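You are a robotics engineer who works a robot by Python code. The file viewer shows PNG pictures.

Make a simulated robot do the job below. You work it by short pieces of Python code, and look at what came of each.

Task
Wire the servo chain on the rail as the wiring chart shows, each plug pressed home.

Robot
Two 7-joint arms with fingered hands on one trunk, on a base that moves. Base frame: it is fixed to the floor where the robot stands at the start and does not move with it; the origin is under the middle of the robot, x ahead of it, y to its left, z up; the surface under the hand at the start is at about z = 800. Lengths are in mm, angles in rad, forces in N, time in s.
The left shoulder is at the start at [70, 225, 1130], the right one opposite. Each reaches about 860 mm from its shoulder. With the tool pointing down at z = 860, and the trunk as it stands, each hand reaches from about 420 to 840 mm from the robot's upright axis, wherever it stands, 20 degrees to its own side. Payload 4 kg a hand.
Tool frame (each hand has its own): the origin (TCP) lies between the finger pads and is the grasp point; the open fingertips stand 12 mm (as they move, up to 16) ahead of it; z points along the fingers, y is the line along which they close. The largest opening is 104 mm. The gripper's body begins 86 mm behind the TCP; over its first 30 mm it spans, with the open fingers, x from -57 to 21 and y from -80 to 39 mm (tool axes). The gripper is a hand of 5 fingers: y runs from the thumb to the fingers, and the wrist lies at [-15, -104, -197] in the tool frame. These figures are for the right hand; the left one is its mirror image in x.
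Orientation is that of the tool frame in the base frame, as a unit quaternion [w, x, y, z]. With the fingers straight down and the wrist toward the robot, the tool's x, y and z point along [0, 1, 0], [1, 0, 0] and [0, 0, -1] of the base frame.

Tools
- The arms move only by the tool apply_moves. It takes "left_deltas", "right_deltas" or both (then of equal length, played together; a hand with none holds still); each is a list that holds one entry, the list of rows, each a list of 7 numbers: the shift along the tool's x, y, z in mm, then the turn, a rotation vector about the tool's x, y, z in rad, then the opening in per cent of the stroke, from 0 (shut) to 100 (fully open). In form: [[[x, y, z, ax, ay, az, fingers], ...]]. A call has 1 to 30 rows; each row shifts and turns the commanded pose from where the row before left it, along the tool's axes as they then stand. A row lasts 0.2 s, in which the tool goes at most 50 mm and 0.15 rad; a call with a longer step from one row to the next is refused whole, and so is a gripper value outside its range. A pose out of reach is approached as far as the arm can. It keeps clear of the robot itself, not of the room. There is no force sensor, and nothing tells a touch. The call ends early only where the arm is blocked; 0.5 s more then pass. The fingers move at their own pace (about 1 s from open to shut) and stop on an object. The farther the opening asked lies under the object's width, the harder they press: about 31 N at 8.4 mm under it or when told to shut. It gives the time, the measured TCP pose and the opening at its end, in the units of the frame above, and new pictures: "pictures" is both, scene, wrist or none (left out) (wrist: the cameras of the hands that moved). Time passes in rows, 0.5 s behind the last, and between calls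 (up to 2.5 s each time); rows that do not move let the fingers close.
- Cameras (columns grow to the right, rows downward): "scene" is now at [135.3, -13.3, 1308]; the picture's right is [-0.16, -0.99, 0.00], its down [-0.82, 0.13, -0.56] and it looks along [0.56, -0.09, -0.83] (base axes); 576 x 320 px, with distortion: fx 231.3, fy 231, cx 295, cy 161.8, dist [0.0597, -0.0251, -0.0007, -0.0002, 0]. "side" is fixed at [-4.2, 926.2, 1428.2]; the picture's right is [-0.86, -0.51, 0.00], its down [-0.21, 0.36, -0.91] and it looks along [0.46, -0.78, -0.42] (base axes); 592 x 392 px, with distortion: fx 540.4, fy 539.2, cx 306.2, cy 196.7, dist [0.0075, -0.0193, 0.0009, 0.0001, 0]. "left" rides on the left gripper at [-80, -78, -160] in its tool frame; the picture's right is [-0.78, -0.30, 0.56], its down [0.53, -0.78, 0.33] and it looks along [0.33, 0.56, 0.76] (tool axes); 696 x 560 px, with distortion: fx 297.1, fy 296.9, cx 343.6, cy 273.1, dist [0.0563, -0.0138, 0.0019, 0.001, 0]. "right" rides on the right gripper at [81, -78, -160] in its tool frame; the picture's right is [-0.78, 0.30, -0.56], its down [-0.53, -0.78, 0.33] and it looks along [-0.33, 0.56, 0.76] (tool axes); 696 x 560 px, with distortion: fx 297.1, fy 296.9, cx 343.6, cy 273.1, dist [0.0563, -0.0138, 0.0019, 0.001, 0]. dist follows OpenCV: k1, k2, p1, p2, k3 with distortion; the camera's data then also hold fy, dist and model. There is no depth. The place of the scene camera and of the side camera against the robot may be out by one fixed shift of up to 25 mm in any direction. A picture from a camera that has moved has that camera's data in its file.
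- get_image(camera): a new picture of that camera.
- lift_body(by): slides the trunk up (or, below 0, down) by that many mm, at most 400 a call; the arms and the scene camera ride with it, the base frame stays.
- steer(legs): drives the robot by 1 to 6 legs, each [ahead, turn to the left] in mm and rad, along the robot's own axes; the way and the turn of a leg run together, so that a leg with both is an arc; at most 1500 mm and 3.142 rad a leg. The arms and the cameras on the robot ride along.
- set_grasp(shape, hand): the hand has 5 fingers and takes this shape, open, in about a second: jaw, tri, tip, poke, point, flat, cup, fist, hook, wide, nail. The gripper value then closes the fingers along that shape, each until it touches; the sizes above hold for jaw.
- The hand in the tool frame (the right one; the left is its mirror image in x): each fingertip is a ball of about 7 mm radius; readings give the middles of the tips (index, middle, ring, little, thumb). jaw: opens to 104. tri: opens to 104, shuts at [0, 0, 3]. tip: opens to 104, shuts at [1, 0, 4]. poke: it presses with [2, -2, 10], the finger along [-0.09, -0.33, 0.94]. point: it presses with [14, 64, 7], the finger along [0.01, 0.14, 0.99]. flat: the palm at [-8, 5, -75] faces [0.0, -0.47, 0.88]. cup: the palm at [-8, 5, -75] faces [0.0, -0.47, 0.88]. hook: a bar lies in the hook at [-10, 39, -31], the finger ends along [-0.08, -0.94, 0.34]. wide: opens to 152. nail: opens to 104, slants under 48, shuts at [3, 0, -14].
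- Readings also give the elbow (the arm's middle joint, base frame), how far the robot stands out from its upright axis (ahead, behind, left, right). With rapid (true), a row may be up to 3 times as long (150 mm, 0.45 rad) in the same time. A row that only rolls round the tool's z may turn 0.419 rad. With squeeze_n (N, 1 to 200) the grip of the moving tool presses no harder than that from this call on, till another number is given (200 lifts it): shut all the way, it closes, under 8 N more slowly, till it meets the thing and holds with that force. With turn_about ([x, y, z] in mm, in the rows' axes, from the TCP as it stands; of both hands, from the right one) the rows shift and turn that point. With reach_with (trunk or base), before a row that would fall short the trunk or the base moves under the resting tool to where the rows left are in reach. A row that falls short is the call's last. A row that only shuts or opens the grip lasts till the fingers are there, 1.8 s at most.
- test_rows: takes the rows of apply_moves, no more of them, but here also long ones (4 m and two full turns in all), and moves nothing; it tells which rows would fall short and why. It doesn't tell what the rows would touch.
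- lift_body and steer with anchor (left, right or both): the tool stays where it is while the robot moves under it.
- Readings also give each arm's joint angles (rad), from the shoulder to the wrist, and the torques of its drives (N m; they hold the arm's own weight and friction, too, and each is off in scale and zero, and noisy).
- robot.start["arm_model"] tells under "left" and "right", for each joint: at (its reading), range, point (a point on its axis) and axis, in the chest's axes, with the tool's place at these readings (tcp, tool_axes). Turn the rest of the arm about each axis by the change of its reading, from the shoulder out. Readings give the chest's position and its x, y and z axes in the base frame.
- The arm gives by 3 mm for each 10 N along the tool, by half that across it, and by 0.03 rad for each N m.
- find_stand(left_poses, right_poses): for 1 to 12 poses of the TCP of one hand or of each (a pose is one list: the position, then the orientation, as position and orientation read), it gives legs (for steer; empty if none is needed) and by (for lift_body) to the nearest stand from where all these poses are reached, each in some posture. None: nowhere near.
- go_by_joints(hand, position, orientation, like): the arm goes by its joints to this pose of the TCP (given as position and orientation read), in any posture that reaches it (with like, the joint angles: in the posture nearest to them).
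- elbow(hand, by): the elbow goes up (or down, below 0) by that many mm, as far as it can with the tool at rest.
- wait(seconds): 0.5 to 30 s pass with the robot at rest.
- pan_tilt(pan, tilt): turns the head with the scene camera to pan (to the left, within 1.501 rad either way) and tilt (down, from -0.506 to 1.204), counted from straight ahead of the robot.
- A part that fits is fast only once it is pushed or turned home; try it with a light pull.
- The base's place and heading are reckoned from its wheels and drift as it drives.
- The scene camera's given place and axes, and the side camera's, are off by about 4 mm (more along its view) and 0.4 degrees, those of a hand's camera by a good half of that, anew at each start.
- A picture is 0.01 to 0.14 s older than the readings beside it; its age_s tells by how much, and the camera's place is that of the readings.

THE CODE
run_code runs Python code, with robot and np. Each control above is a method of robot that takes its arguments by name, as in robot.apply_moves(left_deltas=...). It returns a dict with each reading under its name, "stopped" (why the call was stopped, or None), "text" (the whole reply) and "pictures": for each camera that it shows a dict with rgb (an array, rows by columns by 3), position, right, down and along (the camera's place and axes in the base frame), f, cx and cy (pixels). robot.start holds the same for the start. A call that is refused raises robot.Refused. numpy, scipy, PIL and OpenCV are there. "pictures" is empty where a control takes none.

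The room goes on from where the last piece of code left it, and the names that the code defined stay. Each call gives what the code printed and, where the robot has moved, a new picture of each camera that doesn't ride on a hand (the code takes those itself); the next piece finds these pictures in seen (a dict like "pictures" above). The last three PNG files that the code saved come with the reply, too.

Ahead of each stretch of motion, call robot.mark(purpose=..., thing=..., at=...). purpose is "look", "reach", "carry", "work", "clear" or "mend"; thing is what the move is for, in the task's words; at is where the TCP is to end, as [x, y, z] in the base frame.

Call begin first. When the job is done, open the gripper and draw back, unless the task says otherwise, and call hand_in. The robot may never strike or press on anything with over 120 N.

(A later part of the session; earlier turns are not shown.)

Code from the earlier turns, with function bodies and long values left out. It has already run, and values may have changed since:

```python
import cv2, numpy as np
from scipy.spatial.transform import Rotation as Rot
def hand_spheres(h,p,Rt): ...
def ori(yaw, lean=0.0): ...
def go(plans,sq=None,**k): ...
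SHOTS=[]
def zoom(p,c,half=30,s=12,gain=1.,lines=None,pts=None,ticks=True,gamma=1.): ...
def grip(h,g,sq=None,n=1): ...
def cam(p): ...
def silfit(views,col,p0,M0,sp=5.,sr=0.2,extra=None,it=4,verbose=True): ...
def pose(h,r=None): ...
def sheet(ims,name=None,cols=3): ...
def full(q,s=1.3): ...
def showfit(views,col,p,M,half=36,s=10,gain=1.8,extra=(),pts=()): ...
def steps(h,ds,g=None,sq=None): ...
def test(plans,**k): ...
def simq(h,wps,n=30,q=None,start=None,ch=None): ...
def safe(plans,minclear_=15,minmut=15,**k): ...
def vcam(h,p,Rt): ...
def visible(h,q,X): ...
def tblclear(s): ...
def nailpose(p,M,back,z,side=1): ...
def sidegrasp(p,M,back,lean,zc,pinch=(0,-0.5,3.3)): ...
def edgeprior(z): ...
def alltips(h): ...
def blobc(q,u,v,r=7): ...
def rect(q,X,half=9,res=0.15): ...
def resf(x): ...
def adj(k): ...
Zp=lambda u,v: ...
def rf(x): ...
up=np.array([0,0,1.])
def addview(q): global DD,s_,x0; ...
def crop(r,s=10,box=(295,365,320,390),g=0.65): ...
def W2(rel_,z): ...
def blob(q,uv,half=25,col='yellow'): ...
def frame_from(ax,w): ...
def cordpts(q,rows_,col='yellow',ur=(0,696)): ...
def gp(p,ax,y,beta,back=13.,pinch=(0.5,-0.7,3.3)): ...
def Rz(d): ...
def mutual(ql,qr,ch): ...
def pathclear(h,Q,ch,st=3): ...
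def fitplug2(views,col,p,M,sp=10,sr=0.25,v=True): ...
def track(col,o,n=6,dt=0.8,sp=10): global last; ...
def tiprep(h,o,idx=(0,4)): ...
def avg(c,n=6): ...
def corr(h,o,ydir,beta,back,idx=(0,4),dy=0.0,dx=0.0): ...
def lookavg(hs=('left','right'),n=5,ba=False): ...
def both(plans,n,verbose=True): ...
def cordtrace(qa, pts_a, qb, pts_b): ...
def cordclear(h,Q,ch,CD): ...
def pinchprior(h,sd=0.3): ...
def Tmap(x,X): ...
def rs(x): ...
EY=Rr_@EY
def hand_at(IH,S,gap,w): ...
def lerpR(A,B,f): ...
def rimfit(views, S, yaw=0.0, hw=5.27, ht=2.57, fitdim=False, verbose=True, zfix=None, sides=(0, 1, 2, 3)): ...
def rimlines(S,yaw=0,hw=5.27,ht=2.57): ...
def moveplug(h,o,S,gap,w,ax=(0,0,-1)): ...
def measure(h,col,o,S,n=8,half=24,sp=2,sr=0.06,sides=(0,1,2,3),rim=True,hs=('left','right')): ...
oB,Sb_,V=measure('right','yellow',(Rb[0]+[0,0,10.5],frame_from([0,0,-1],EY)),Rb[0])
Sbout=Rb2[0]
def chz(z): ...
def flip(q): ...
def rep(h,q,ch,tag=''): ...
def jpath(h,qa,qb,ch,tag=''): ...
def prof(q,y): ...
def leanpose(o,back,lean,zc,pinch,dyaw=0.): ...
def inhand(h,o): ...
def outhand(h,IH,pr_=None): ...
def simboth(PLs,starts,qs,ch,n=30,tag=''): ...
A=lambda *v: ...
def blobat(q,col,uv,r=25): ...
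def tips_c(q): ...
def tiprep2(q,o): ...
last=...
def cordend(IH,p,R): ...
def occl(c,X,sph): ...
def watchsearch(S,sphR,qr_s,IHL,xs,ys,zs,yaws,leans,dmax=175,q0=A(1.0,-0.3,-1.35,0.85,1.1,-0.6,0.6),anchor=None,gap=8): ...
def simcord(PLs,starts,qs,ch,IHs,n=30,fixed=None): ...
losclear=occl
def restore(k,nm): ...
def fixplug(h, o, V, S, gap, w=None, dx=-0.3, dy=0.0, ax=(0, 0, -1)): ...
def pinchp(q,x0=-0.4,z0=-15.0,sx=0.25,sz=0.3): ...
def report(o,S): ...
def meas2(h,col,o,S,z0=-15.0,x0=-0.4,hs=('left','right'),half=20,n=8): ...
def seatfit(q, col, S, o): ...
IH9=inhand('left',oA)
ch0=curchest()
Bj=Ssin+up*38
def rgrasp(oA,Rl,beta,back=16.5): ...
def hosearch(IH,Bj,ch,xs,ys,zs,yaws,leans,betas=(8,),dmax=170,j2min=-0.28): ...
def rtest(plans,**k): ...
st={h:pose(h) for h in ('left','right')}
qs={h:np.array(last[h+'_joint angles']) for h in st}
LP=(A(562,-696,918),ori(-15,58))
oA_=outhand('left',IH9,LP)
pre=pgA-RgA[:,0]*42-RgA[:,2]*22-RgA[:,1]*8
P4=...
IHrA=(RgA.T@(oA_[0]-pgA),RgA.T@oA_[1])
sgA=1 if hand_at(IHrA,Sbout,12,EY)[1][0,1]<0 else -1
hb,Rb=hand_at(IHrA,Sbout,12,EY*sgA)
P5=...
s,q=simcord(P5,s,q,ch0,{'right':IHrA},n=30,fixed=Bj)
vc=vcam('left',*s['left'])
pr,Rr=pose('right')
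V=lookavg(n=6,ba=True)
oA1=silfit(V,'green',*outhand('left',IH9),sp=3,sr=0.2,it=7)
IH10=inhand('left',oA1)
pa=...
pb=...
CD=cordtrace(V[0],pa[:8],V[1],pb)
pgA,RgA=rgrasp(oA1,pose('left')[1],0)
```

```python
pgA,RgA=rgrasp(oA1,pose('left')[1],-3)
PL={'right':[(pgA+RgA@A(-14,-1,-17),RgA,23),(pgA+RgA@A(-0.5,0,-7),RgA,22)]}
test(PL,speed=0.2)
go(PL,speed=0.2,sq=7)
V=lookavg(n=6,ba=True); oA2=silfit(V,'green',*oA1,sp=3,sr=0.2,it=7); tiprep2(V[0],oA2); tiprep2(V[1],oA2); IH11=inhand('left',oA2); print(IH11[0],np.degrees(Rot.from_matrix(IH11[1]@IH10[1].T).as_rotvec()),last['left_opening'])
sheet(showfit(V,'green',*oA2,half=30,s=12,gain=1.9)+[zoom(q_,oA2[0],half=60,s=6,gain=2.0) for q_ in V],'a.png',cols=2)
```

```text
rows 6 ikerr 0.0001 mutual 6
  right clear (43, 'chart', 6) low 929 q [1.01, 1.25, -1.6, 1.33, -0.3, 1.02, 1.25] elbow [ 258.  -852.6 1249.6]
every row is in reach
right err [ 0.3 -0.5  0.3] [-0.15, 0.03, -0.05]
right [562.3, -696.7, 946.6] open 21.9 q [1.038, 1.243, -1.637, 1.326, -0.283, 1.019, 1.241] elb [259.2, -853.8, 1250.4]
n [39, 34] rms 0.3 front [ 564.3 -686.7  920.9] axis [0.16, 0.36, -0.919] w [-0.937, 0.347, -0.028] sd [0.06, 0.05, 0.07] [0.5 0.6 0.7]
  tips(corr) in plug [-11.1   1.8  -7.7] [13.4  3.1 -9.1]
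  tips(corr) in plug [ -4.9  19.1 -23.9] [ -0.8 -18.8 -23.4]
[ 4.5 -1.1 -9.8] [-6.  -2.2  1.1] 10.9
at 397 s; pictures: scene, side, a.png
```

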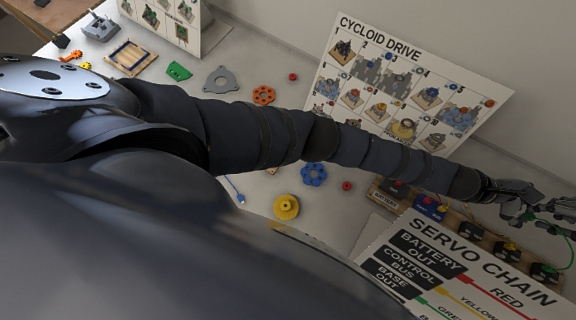

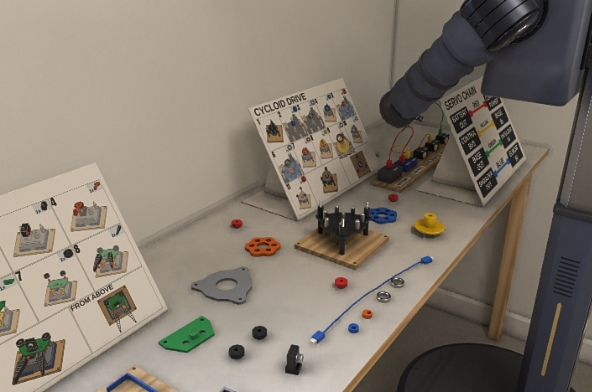

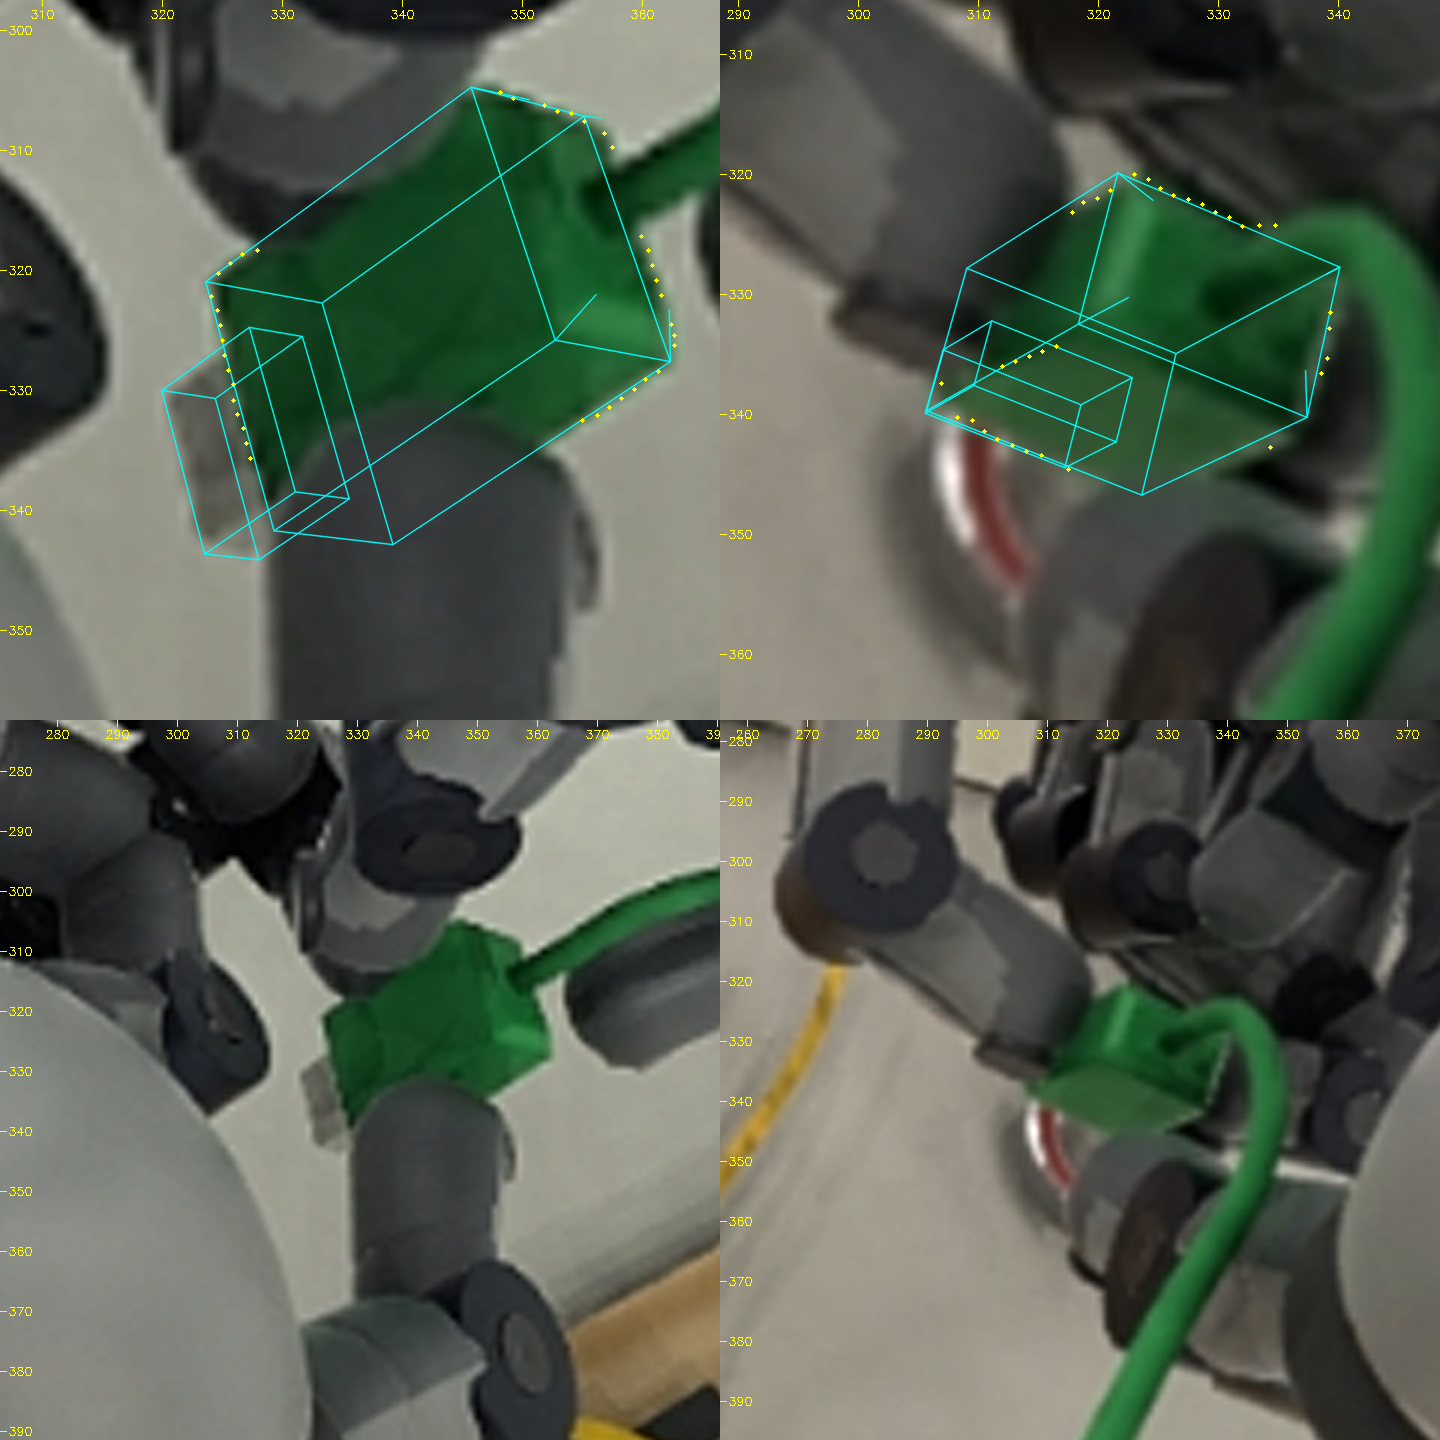

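```python
Vp=[cam(SHOTS[V[0]['id']-2]),cam(SHOTS[V[1]['id']-2])]
oA3=silfit(Vp+V,'green',*oA2,sp=3,sr=0.2,it=7); tiprep2(V[0],oA3); r_=tiprep2(V[1],oA3)
oA4=silfit([V[0]],'green',*oA2,sp=3,sr=0.2,it=7); tiprep2(V[1],oA4)
oA5=silfit([V[1]],'green',*oA2,sp=0.7,sr=0.2,it=7); tiprep2(V[1],oA5)
sheet(showfit(V,'green',*oA3,half=24,s=15,gain=2.2)+[zoom(V[1],oA3[0]-oA3[1][:,2]*5,half=24,s=15,gain=2.6)],'a.png',cols=3)
print(last['right_fingertips'])
```

```text
n [49, 39, 38, 32] rms 0.31 front [ 564.1 -686.3  920.9] axis [0.139, 0.389, -0.91] w [-0.919, 0.394, 0.028] sd [0.04, 0.04, 0.05] [0.4 0.4 0.6]
  tips(corr) in plug [-11.1   2.6  -8.1] [13.5  2.1 -8.7]
  tips(corr) in plug [ -3.2  19.7 -23.7] [ -1.8 -18.4 -23.9]
n [39] rms 0.16 front [ 564.2 -686.5  920.9] axis [0.165, 0.368, -0.915] w [-0.929, 0.37, -0.019] sd [0.4, 0.96, 1.3] [2.  0.9 1.3]
  tips(corr) in plug [ -4.6  19.3 -23.7] [ -1.5 -18.6 -23.6]
n [33] rms 0.25 front [ 564.9 -687.2  921.1] axis [0.16, 0.355, -0.921] w [-0.92, 0.392, -0.009] sd [0.39, 0.35, 0.44] [0.6 0.9 1.2]
  tips(corr) in plug [ -3.2  19.4 -23.7] [ -1.1 -18.7 -23. ]
[[-0.3, 18.8, 3.5], [-8.6, -4.6, -46.4], [-24.5, -7.4, -55.3], [-36.4, -8.1, -61.5], [-0.1, -19.3, 2.8]]
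at 397 s; pictures: none, as the robot has not moved
```

```python
d=oA3[1]@A(2.0,-0.3,7.0); steps('right',[d*0.4,d*0.4,d*0.2],g=19)
V=lookavg(n=6,ba=True); oA6=silfit(V,'green',*oA3,sp=1,sr=0.05,it=7); tiprep2(V[0],oA6); tiprep2(V[1],oA6); tiprep2(V[1],oA3)
sheet(showfit(V,'green',*oA6,half=30,s=12,gain=1.9)+[zoom(q_,oA6[0],half=45,s=8,gain=2.0) for q_ in V],'a.png',cols=2)
```

```text
right moved [-0.7  3.2 -5.7] asked [-1.   3.3 -6.4] rot [0.1 0.  0. ] tq [10.53, 6.68, 6.12, 0.34, 0.75, 0.43, 0.05] tips [0.4, 16.5, 3.8] [0.0, -17.1, 2.9]
n [29, 36] rms 0.3 front [ 564.  -686.5  920.7] axis [0.123, 0.387, -0.914] w [-0.932, 0.361, 0.027] sd [0.11, 0.06, 0.08] [0.5 0.9 0.8]
  tips(corr) in plug [-11.1   2.4  -8.3] [13.5  2.8 -8.6]
  tips(corr) in plug [ -0.6  17.5 -16.9] [  1.2 -16.1 -17. ]
  tips(corr) in plug [ -0.3  17.4 -16.6] [  0.3 -16.2 -17.1]
at 398 s; pictures: scene, side, a.png
```

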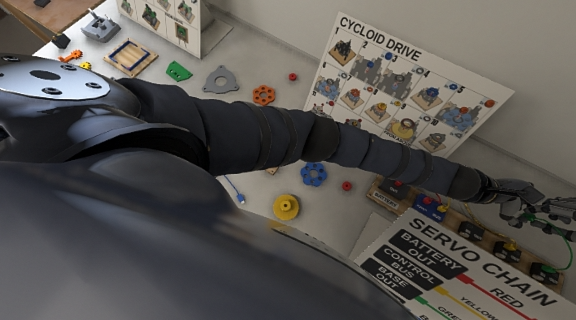

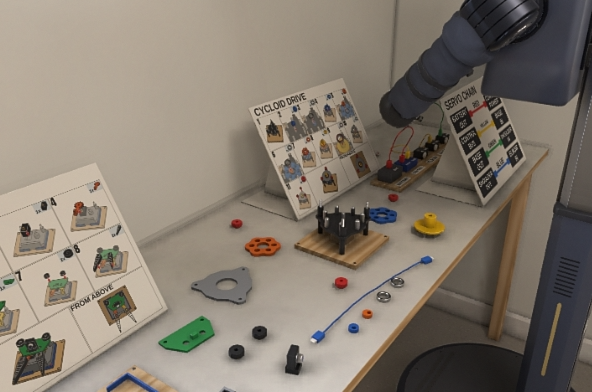

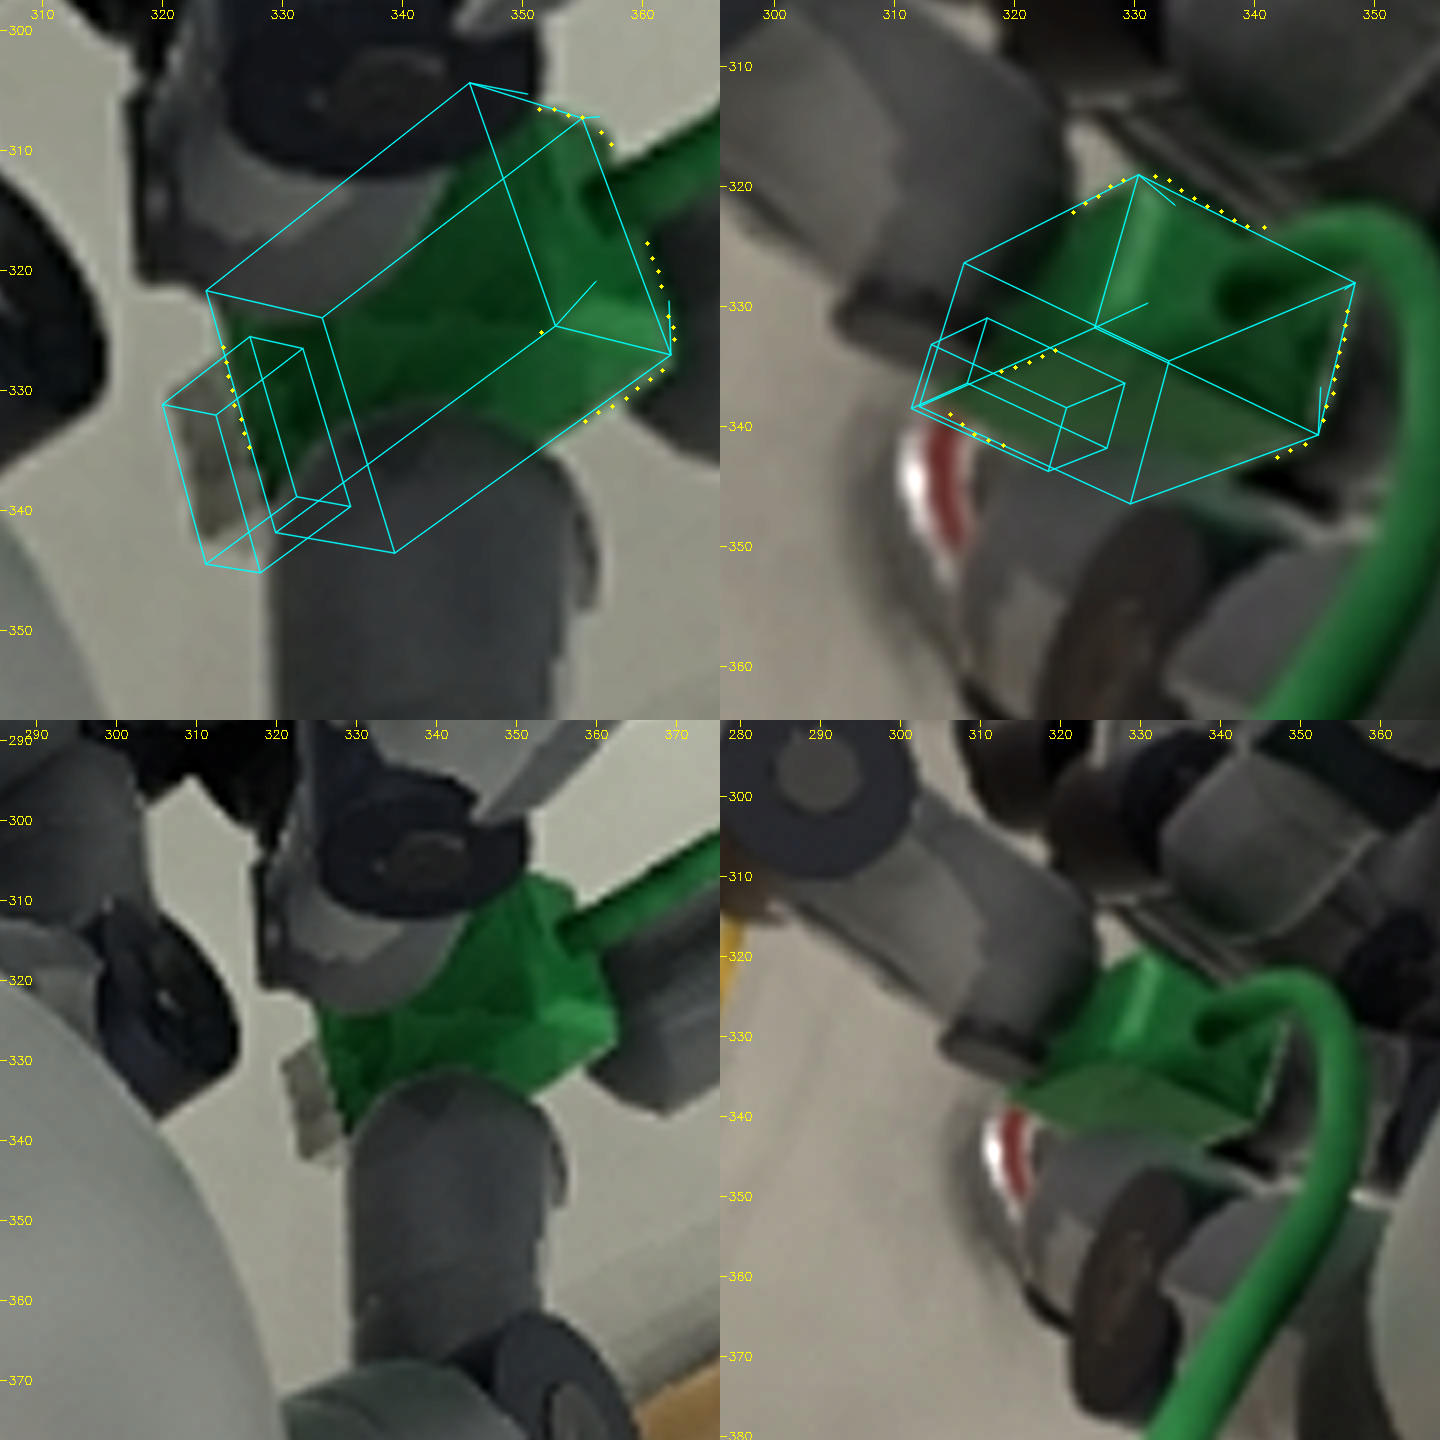

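```python
grip('right',0,sq=7,n=4)
if last['right_opening']>9: last=robot.wait(seconds=0.5); print(last['right_opening'])
V=lookavg(n=6,ba=True); oA7=silfit(V,'green',*oA6,sp=1.5,sr=0.1,it=7); tiprep2(V[0],oA7); tiprep2(V[1],oA7); print(last['left_opening'],last['left_fingertips'])
sheet(showfit(V,'green',*oA7,half=30,s=12,gain=1.9)+[zoom(q_,oA7[0],half=45,s=8,gain=2.0) for q_ in V],'a.png',cols=2)
```

```text
right opening 2.9 [0.6, 8.7, 4.0] [0.2, -11.5, 3.0] [562.3, -693.1, 940.1]
n [21, 18] rms 0.23 front [ 564.6 -687.   920.7] axis [0.159, 0.329, -0.931] w [-0.925, 0.38, -0.024] sd [0.1, 0.09, 0.11] [0.6 0.8 1.1]
  tips(corr) in plug [-10.8   2.4  -7.6] [13.8  2.7 -9.3]
  tips(corr) in plug [ -0.2   9.2 -16.9] [  0.7 -11.  -16.6]
10.9 [[-2.8, 10.8, -12.9], [8.3, -3.0, -54.3], [25.8, -6.5, -61.2], [37.3, -7.0, -67.0], [-3.3, -13.8, -14.2]]
at 400 s; pictures: scene, side, a.png
```

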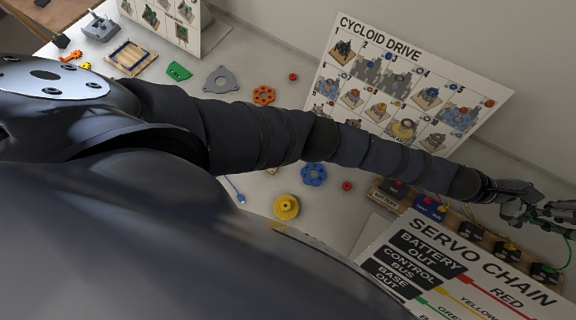

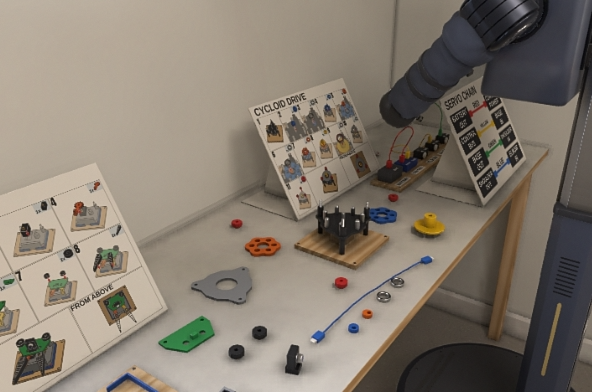

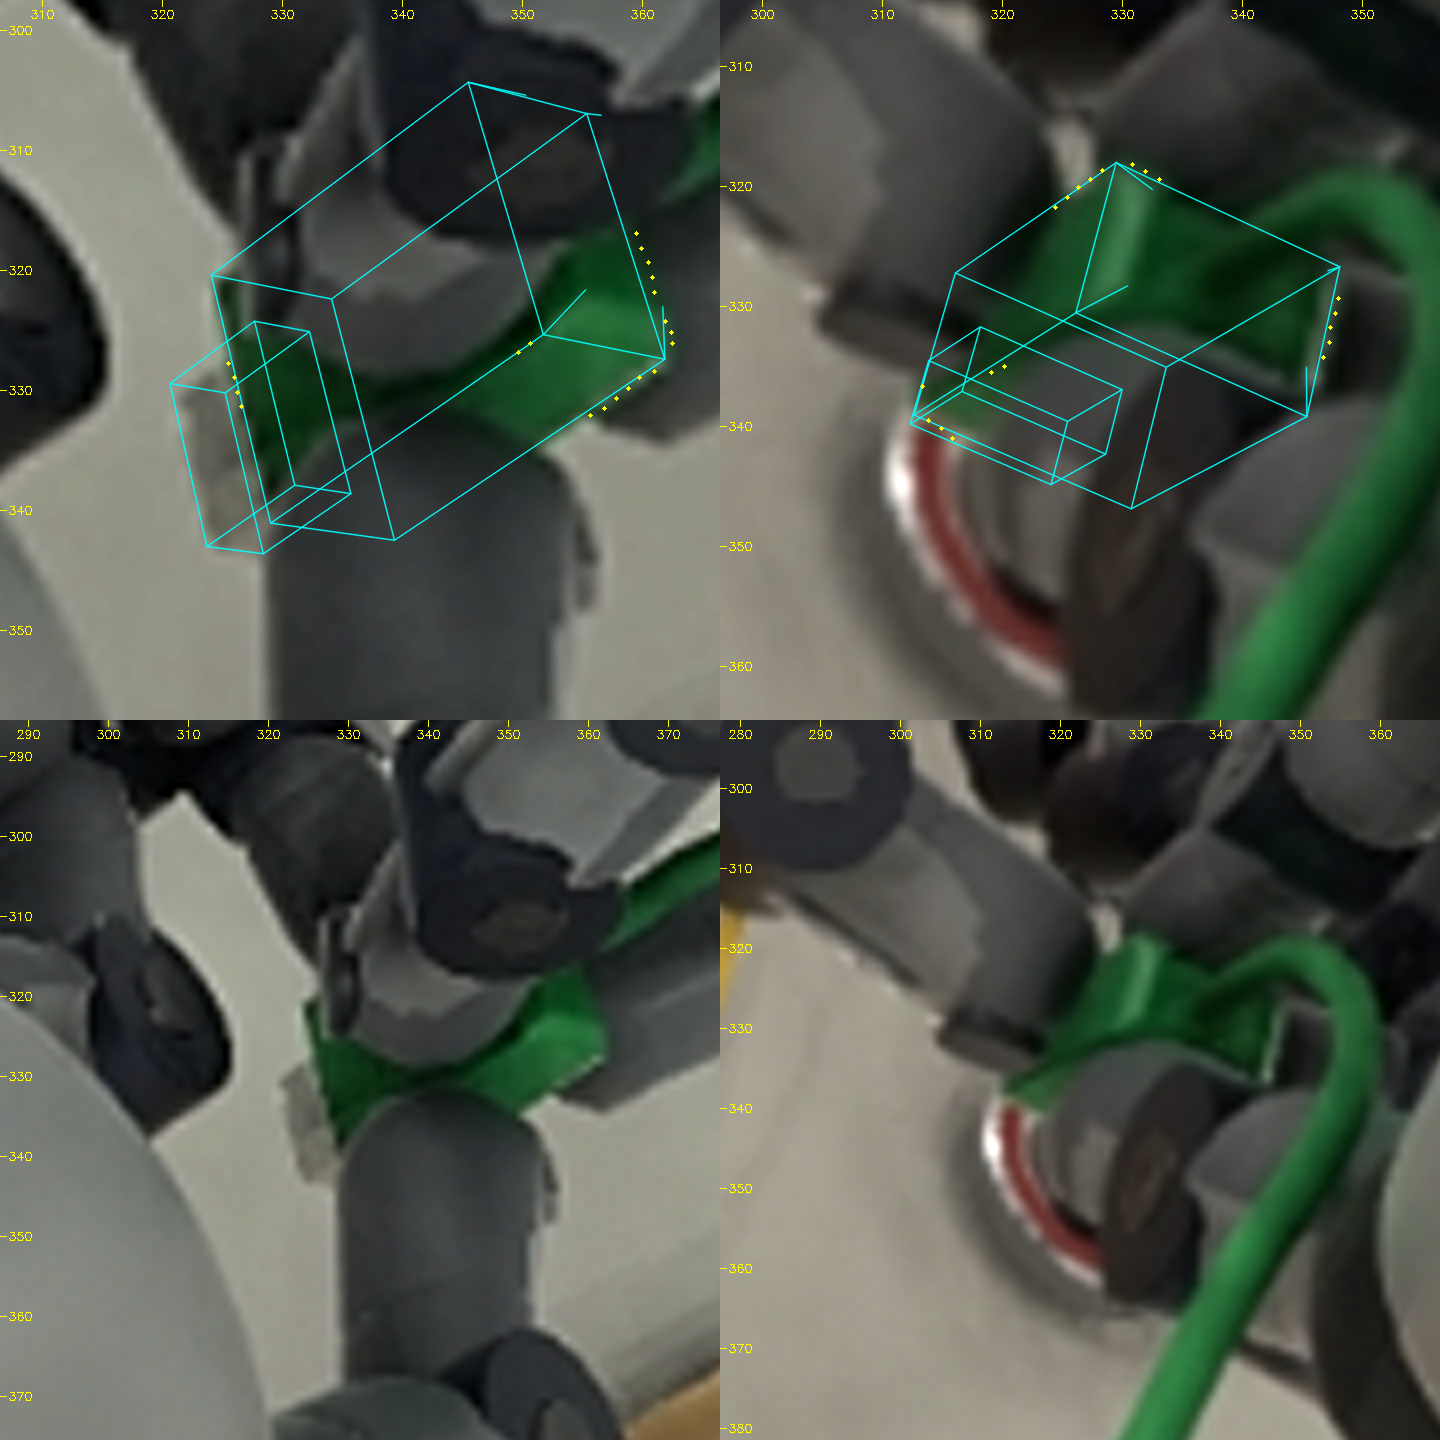

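```python
grip('right',0,sq=12)
robot.mark(purpose='clear',thing='green cable, second plug',at=[float(v) for v in pose('left')[0]-pose('left')[1][:,2]*45])
grip('left',28)
pl,Rl=pose('left')
PL={'left':[(pl-Rl[:,2]*45+Rl[:,0]*6,Rl,28)]}
test(PL,speed=0.4); go(PL,speed=0.4)
V=lookavg(n=8,ba=True); oA8=silfit(V,'green',*oA7,sp=2,sr=0.15,it=7); tiprep2(V[1],oA8); print(last['right_fingertips'],last['right_opening'])
sheet(showfit(V,'green',*oA8,half=30,s=12,gain=1.9)+[zoom(q_,oA8[0],half=30,s=12,gain=2.0) for q_ in V],'a.png',cols=2)
```

```text
right opening 1.8 [4.1, 8.1, 5.2] [1.6, -10.3, 3.6] [562.6, -693.5, 940.2]
left opening 29.2 [-2.3, 21.1, -13.9] [-2.6, -23.0, -15.7] [561.5, -696.7, 919.5]
rows 3 ikerr 0.0001 mutual 3
  left clear (51, 'chart', 0) low 894 q [0.81, -0.1, -1.47, 1.13, 0.3, -0.31, 1.77] elbow [ 456.2 -164.5 1094.3]
every row is in reach
left err [-0.4 -0.1  0.2] [-0.01, 0.09, 0.02]
left [575.3, -658.6, 937.1] open 29.2 q [0.824, -0.094, -1.494, 1.14, 0.262, -0.312, 1.833] elb [461.0, -164.0, 1097.6]
n [56, 32] rms 0.16 front [ 564.  -686.4  920.3] axis [0.148, 0.317, -0.937] w [-0.927, 0.374, -0.02] sd [0.04, 0.06, 0.08] [0.6 0.4 0.5]
  tips(corr) in plug [  0.6   8.8 -16.9] [  0.2 -10.4 -17.1]
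[[1.4, 8.4, 4.3], [-7.7, -2.3, -58.2], [-24.7, -4.4, -65.4], [-37.0, -4.9, -69.5], [-0.3, -10.6, 2.4]] 2.4
at 403 s; pictures: scene, side, a.png
```

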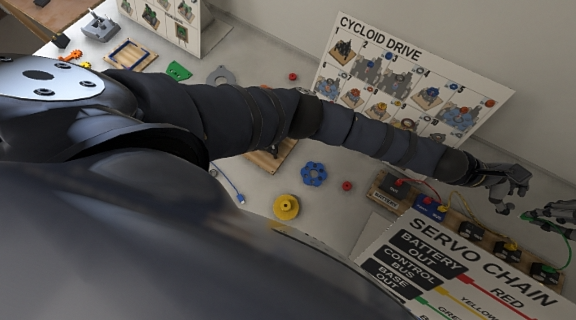

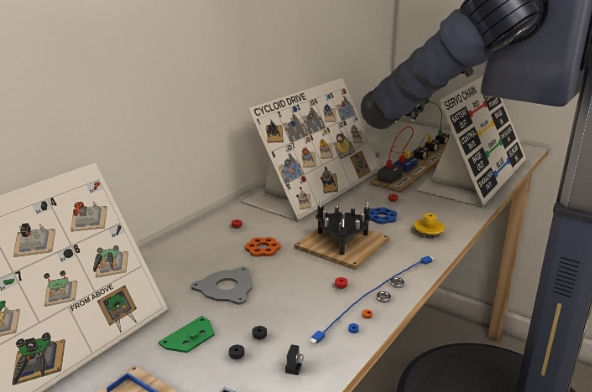

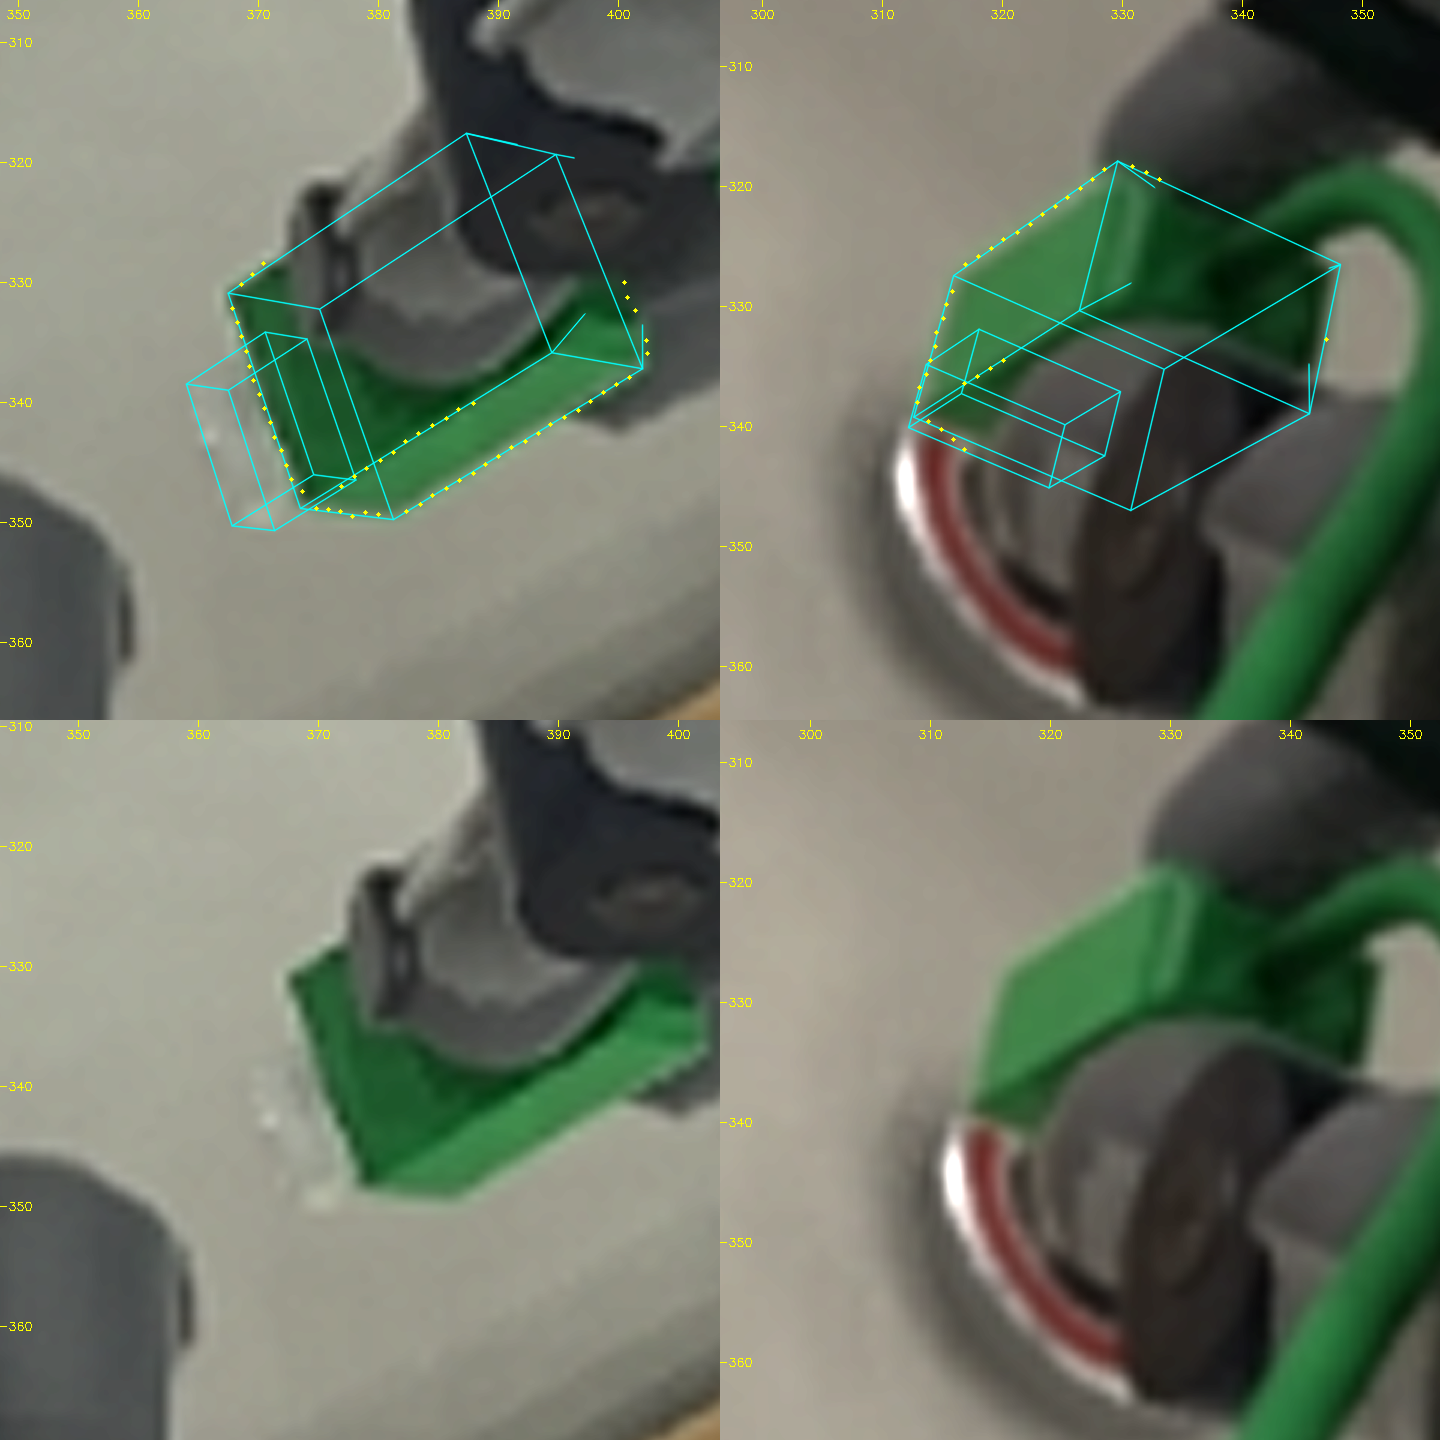

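```python
def posec(q):
    h=q['hand']; p,R=SHOTS[q['id']]['tcp']; raw=dict(SHOTS[q['id']]); raw.pop('d',None); q0=cam(raw)
    Dq=np.column_stack([q['right'],q['down'],q['along']])@np.column_stack([q0['right'],q0['down'],q0['along']]).T
    return q['position']+Dq@(p-q0['position']),Dq@R
def inhandc(q,o):
    p,R=posec(q); return R.T@(o[0]-p),R.T@o[1]
IHa=inhandc(V[1],oA8); print(IHa[0],IHa[1].round(3).tolist(),posec(V[1])[0]-pose('right')[0])
sgA=1 if hand_at(IHa,Sbout,12,EY)[1][0,1]<0 else -1
hb,Rb=hand_at(IHa,Sbout,12,EY*sgA); print(hb,Rb.round(2).tolist())
st={h:pose(h) for h in ('left','right')}; qs={h:np.array(last[h+'_joint angles']) for h in st}
qr_b=simq('right',[(A(545,-745,925),ori(125,0)),(hb,Rb)],n=20)[2][-1]; rep('right',qr_b,ch0)
sph=np.vstack([hand_spheres('right',hb-up*4,Rb),[[*(Sb_+up*z_+EY*y_),5.5] for z_ in (4,11,18) for y_ in (-3,3)]])
res=watchsearch(Sbout,sph,qr_b,None,(440,480,520,560),(-560,-600,-640,-670),(910,950,1000,1050),(-90,-60,-40,-20),(-20,0,20,40,65),q0=qs['left'])
print(len(res))
for r in res[:14]: print(r)
```

```text
[-1.4 -1.6 20.3] [[0.993, 0.066, -0.095], [-0.073, 0.994, -0.079], [0.09, 0.086, 0.992]] [-0.4  0.7 -0.4]
[ 512.2 -753.2  869.5] [[-0.15, -0.98, -0.09], [-0.98, 0.16, -0.08], [0.1, 0.08, -0.99]]
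 right [1.26, 0.81, -1.94, 1.14, -1.32, 1.65, 0.39] mg 0.36 elb [ 388. -785. 1238.] {}
38
(4.7, 520, -560, 1000, -90, -20, 0, 0.08, 29, 115, [-115.0, 282.0, 286.0], [1.92, -0.32, -2.29, 1.68, 0.65, -0.38, 1.18])
(4.4, 480, -560, 1000, -90, -20, 0, 0.08, 36, 123, [-155.0, 282.0, 286.0], [1.88, -0.32, -2.22, 1.77, 0.65, -0.53, 1.17])
(3.9, 440, -560, 950, -60, 20, 0, 0.28, 31, 110, [-124.0, 256.0, 290.0], [1.53, -0.12, -2.14, 1.67, 0.8, -0.41, 1.45])
(3.4, 480, -560, 1050, -90, -20, 0, 0.11, 58, 122, [-155.0, 282.0, 336.0], [2.03, -0.3, -2.15, 1.82, 0.81, -0.48, 1.11])
(3.2, 480, -560, 950, -60, 0, 0, 0.19, 21, 98, [-138.0, 230.0, 273.0], [1.56, -0.21, -2.11, 1.65, 0.76, -0.72, 1.35])
(2.9, 440, -560, 1050, -90, -20, 0, 0.1, 22, 102, [-195.0, 282.0, 336.0], [1.98, -0.3, -2.07, 1.89, 0.79, -0.64, 1.1])
(2.7, 440, -560, 950, -40, 40, 0, 0.53, 21, 120, [-99.0, 278.0, 287.0], [1.13, 0.13, -1.86, 1.74, 0.5, -0.52, 1.67])
(2.0, 520, -560, 1000, -60, -20, 0, 0.1, 35, 104, [-143.0, 209.0, 286.0], [1.67, -0.3, -2.05, 1.65, 0.79, -1.03, 1.2])
(1.8, 440, -560, 910, -60, 40, 0, 0.24, 26, 102, [-68.0, 282.0, 247.0], [1.44, -0.13, -2.32, 1.44, 0.77, 0.11, 1.63])
(1.8, 440, -600, 950, -60, 20, 0, 0.14, 34, 77, [-124.0, 216.0, 290.0], [1.56, -0.26, -2.17, 1.53, 0.91, -0.35, 1.44])
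(1.7, 520, -560, 950, -60, 0, 0, 0.18, 21, 94, [-98.0, 230.0, 273.0], [1.63, -0.23, -2.19, 1.56, 0.86, -0.57, 1.3])
(1.6, 480, -560, 1000, -60, -20, 0, 0.08, 20, 105, [-183.0, 209.0, 286.0], [1.6, -0.32, -1.99, 1.72, 0.74, -1.16, 1.23])
(1.6, 480, -600, 950, -60, 0, 0, 0.07, 20, 64, [-138.0, 190.0, 273.0], [1.57, -0.34, -2.13, 1.5, 0.87, -0.67, 1.31])
(1.5, 480, -640, 910, -20, 65, 0, 0.4, 24, 37, [-57.0, 247.0, 213.0], [0.58, -0.01, -1.45, 1.3, 0.07, -0.22, 1.84])
at 403 s; pictures: none, as the robot has not moved
```

```python
pr,Rr=st['right']; pl,Rl=st['left']
P5={'left':[(A(555,-625,975),ori(-25,42),28),(A(520,-590,1000),ori(-42,20),28),(A(485,-565,1008),ori(-55,5),28)],
    'right':[(A(556,-715,935),lerpR(Rr,Rb,0.2),0),(A(530,-748,915),lerpR(Rr,Rb,0.75),0),(hb,Rb,0)]}
s,q=simcord(P5,st,qs,ch0,{'right':IHa},n=30,fixed=Bj)
robot.mark(purpose='carry',thing='green plug to BASE OUT',at=[float(v) for v in hb])
# the last part comes straight down, clear of the yellow plug
P5['right']=[(A(556,-715,935),lerpR(Rr,Rb,0.2),0),(A(522,-752,915),lerpR(Rr,Rb,0.85),0),(hb+up*18,Rb,0),(hb,Rb,0)]
P5['left']=P5['left'][:2]+[(A(488,-567,1007),ori(-54,6),28),(A(485,-565,1008),ori(-55,5),28)]
ok=safe(P5,speed=0.8,minmut=15)
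if ok:
    V=lookavg(n=8,ba=True); oA9=silfit(V,'green',*outhand('right',IHa,posec(V[1])),sp=1.5,sr=0.1,it=7); report(oA9,Sbout); tiprep2(V[1],oA9)
    report(outhand('right',IHa,posec(V[1])),Sbout); IHb=inhandc(V[1],oA9); print(IHb[0],np.degrees(Rot.from_matrix(IHb[1]@IHa[1].T).as_rotvec()))
    sheet(showfit(V,'green',*oA9,half=24,s=15,gain=2.0,extra=rimlines(Sbout))+[zoom(q_,oA9[0],half=24,s=15,gain=2.2) for q_ in V],'a.png',cols=2)
    sheet([full(V[0],1.1),full(V[1],1.1)],'b.png',cols=2)
```

```text
ikerr 0.0001 mutual [10, 22, 37, 49, 58, 67, 74, 77, 78, 79, 81, 84, 90, 100, 111] 
 cord [153, 146, 139, 133, 127, 122, 117, 112, 107, 102, 97, 92, 84, 76, 68] 66
   left (62, 'chart', 29) mg 0.26 [1.62, -0.14, -1.97, 1.71, 0.91, -0.78, 1.31]
   right (41, 'chart', 0) mg 0.26 [1.26, 0.8, -1.96, 1.14, -1.31, 1.64, 0.39]
rows 26 ikerr 0.0001 mutual 10
  left clear (62, 'chart', 26) low 913 q [1.62, -0.15, -1.97, 1.7, 0.92, -0.78, 1.3] elbow [ 542.9 -185.  1325.1]
  right clear (41, 'chart', 0) low 857 q [1.26, 0.81, -1.94, 1.14, -1.32, 1.65, 0.39] elbow [ 388.  -783.2 1237.7]
NOT MOVED every row is in reach
at 403 s; pictures: scene, side
```

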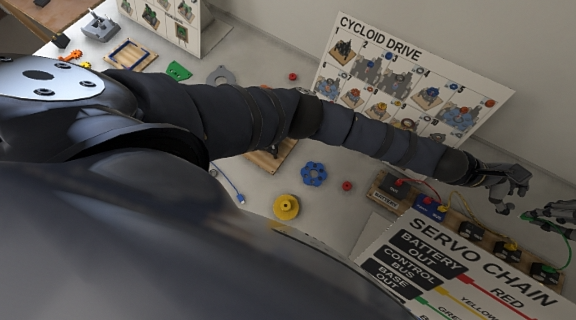

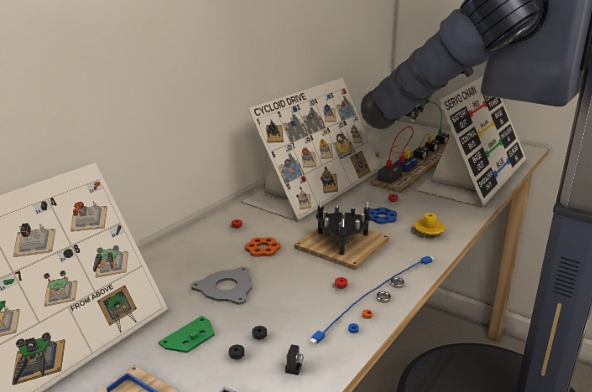

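```python
ok=safe(P5,speed=0.8,minmut=8)
if ok:
    V=lookavg(n=8,ba=True); oA9=silfit(V,'green',*outhand('right',IHa,posec(V[1])),sp=1.5,sr=0.1,it=7); report(oA9,Sbout); tiprep2(V[1],oA9)
    report(outhand('right',IHa,posec(V[1])),Sbout); IHb=inhandc(V[1],oA9); print(IHb[0],np.degrees(Rot.from_matrix(IHb[1]@IHa[1].T).as_rotvec()))
    sheet(showfit(V,'green',*oA9,half=24,s=15,gain=2.0,extra=rimlines(Sbout))+[zoom(q_,oA9[0],half=24,s=15,gain=2.2) for q_ in V],'a.png',cols=2)
    sheet([full(V[0],1.1),full(V[1],1.1)],'b.png',cols=2)
```

```text
rows 26 ikerr 0.0001 mutual 10
  left clear (62, 'chart', 26) low 913 q [1.62, -0.15, -1.97, 1.7, 0.92, -0.78, 1.3] elbow [ 542.9 -185.  1325.1]
  right clear (41, 'chart', 0) low 857 q [1.26, 0.81, -1.94, 1.14, -1.32, 1.65, 0.39] elbow [ 388.  -783.2 1237.7]
left err [ 0.1 -0.4  0.6] [-0.07, -0.16, -0.35]
right err [ 0.7 -0.2 -1. ] [0.11, -0.04, 0.14]
left [485.4, -564.7, 1008.2] open 29.2 q [1.22, -0.049, -1.616, 1.705, 0.768, -1.105, 0.937] elb [531.6, -157.9, 1201.4]
right [511.7, -752.8, 869.7] open 2.4 q [1.276, 0.806, -1.969, 1.143, -1.307, 1.639, 0.382] elb [389.1, -781.7, 1238.3]
n [9, 37] rms 0.18 front [ 511.7 -754.6  848.6] axis [0.016, -0.04, -0.999] w [-0.072, -0.997, 0.038] sd [0.14, 0.11, 0.23] [0.7 0.8 0.8]
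tip end - socket: x -0.24 y -1.19 | tilt x 1.1 y -2.2 | yaw 0.6 | gap 11.46
  tips(corr) in plug [  1.    8.3 -17.4] [  0.7 -10.9 -17.2]
tip end - socket: x -0.21 y -0.69 | tilt x -0.1 y 0.1 | yaw 0.2 | gap 11.77
[-1.2 -1.5 20.6] [ 1.3  2.2 -0.2]
at 409 s; pictures: scene, side, a.png, b.png
```

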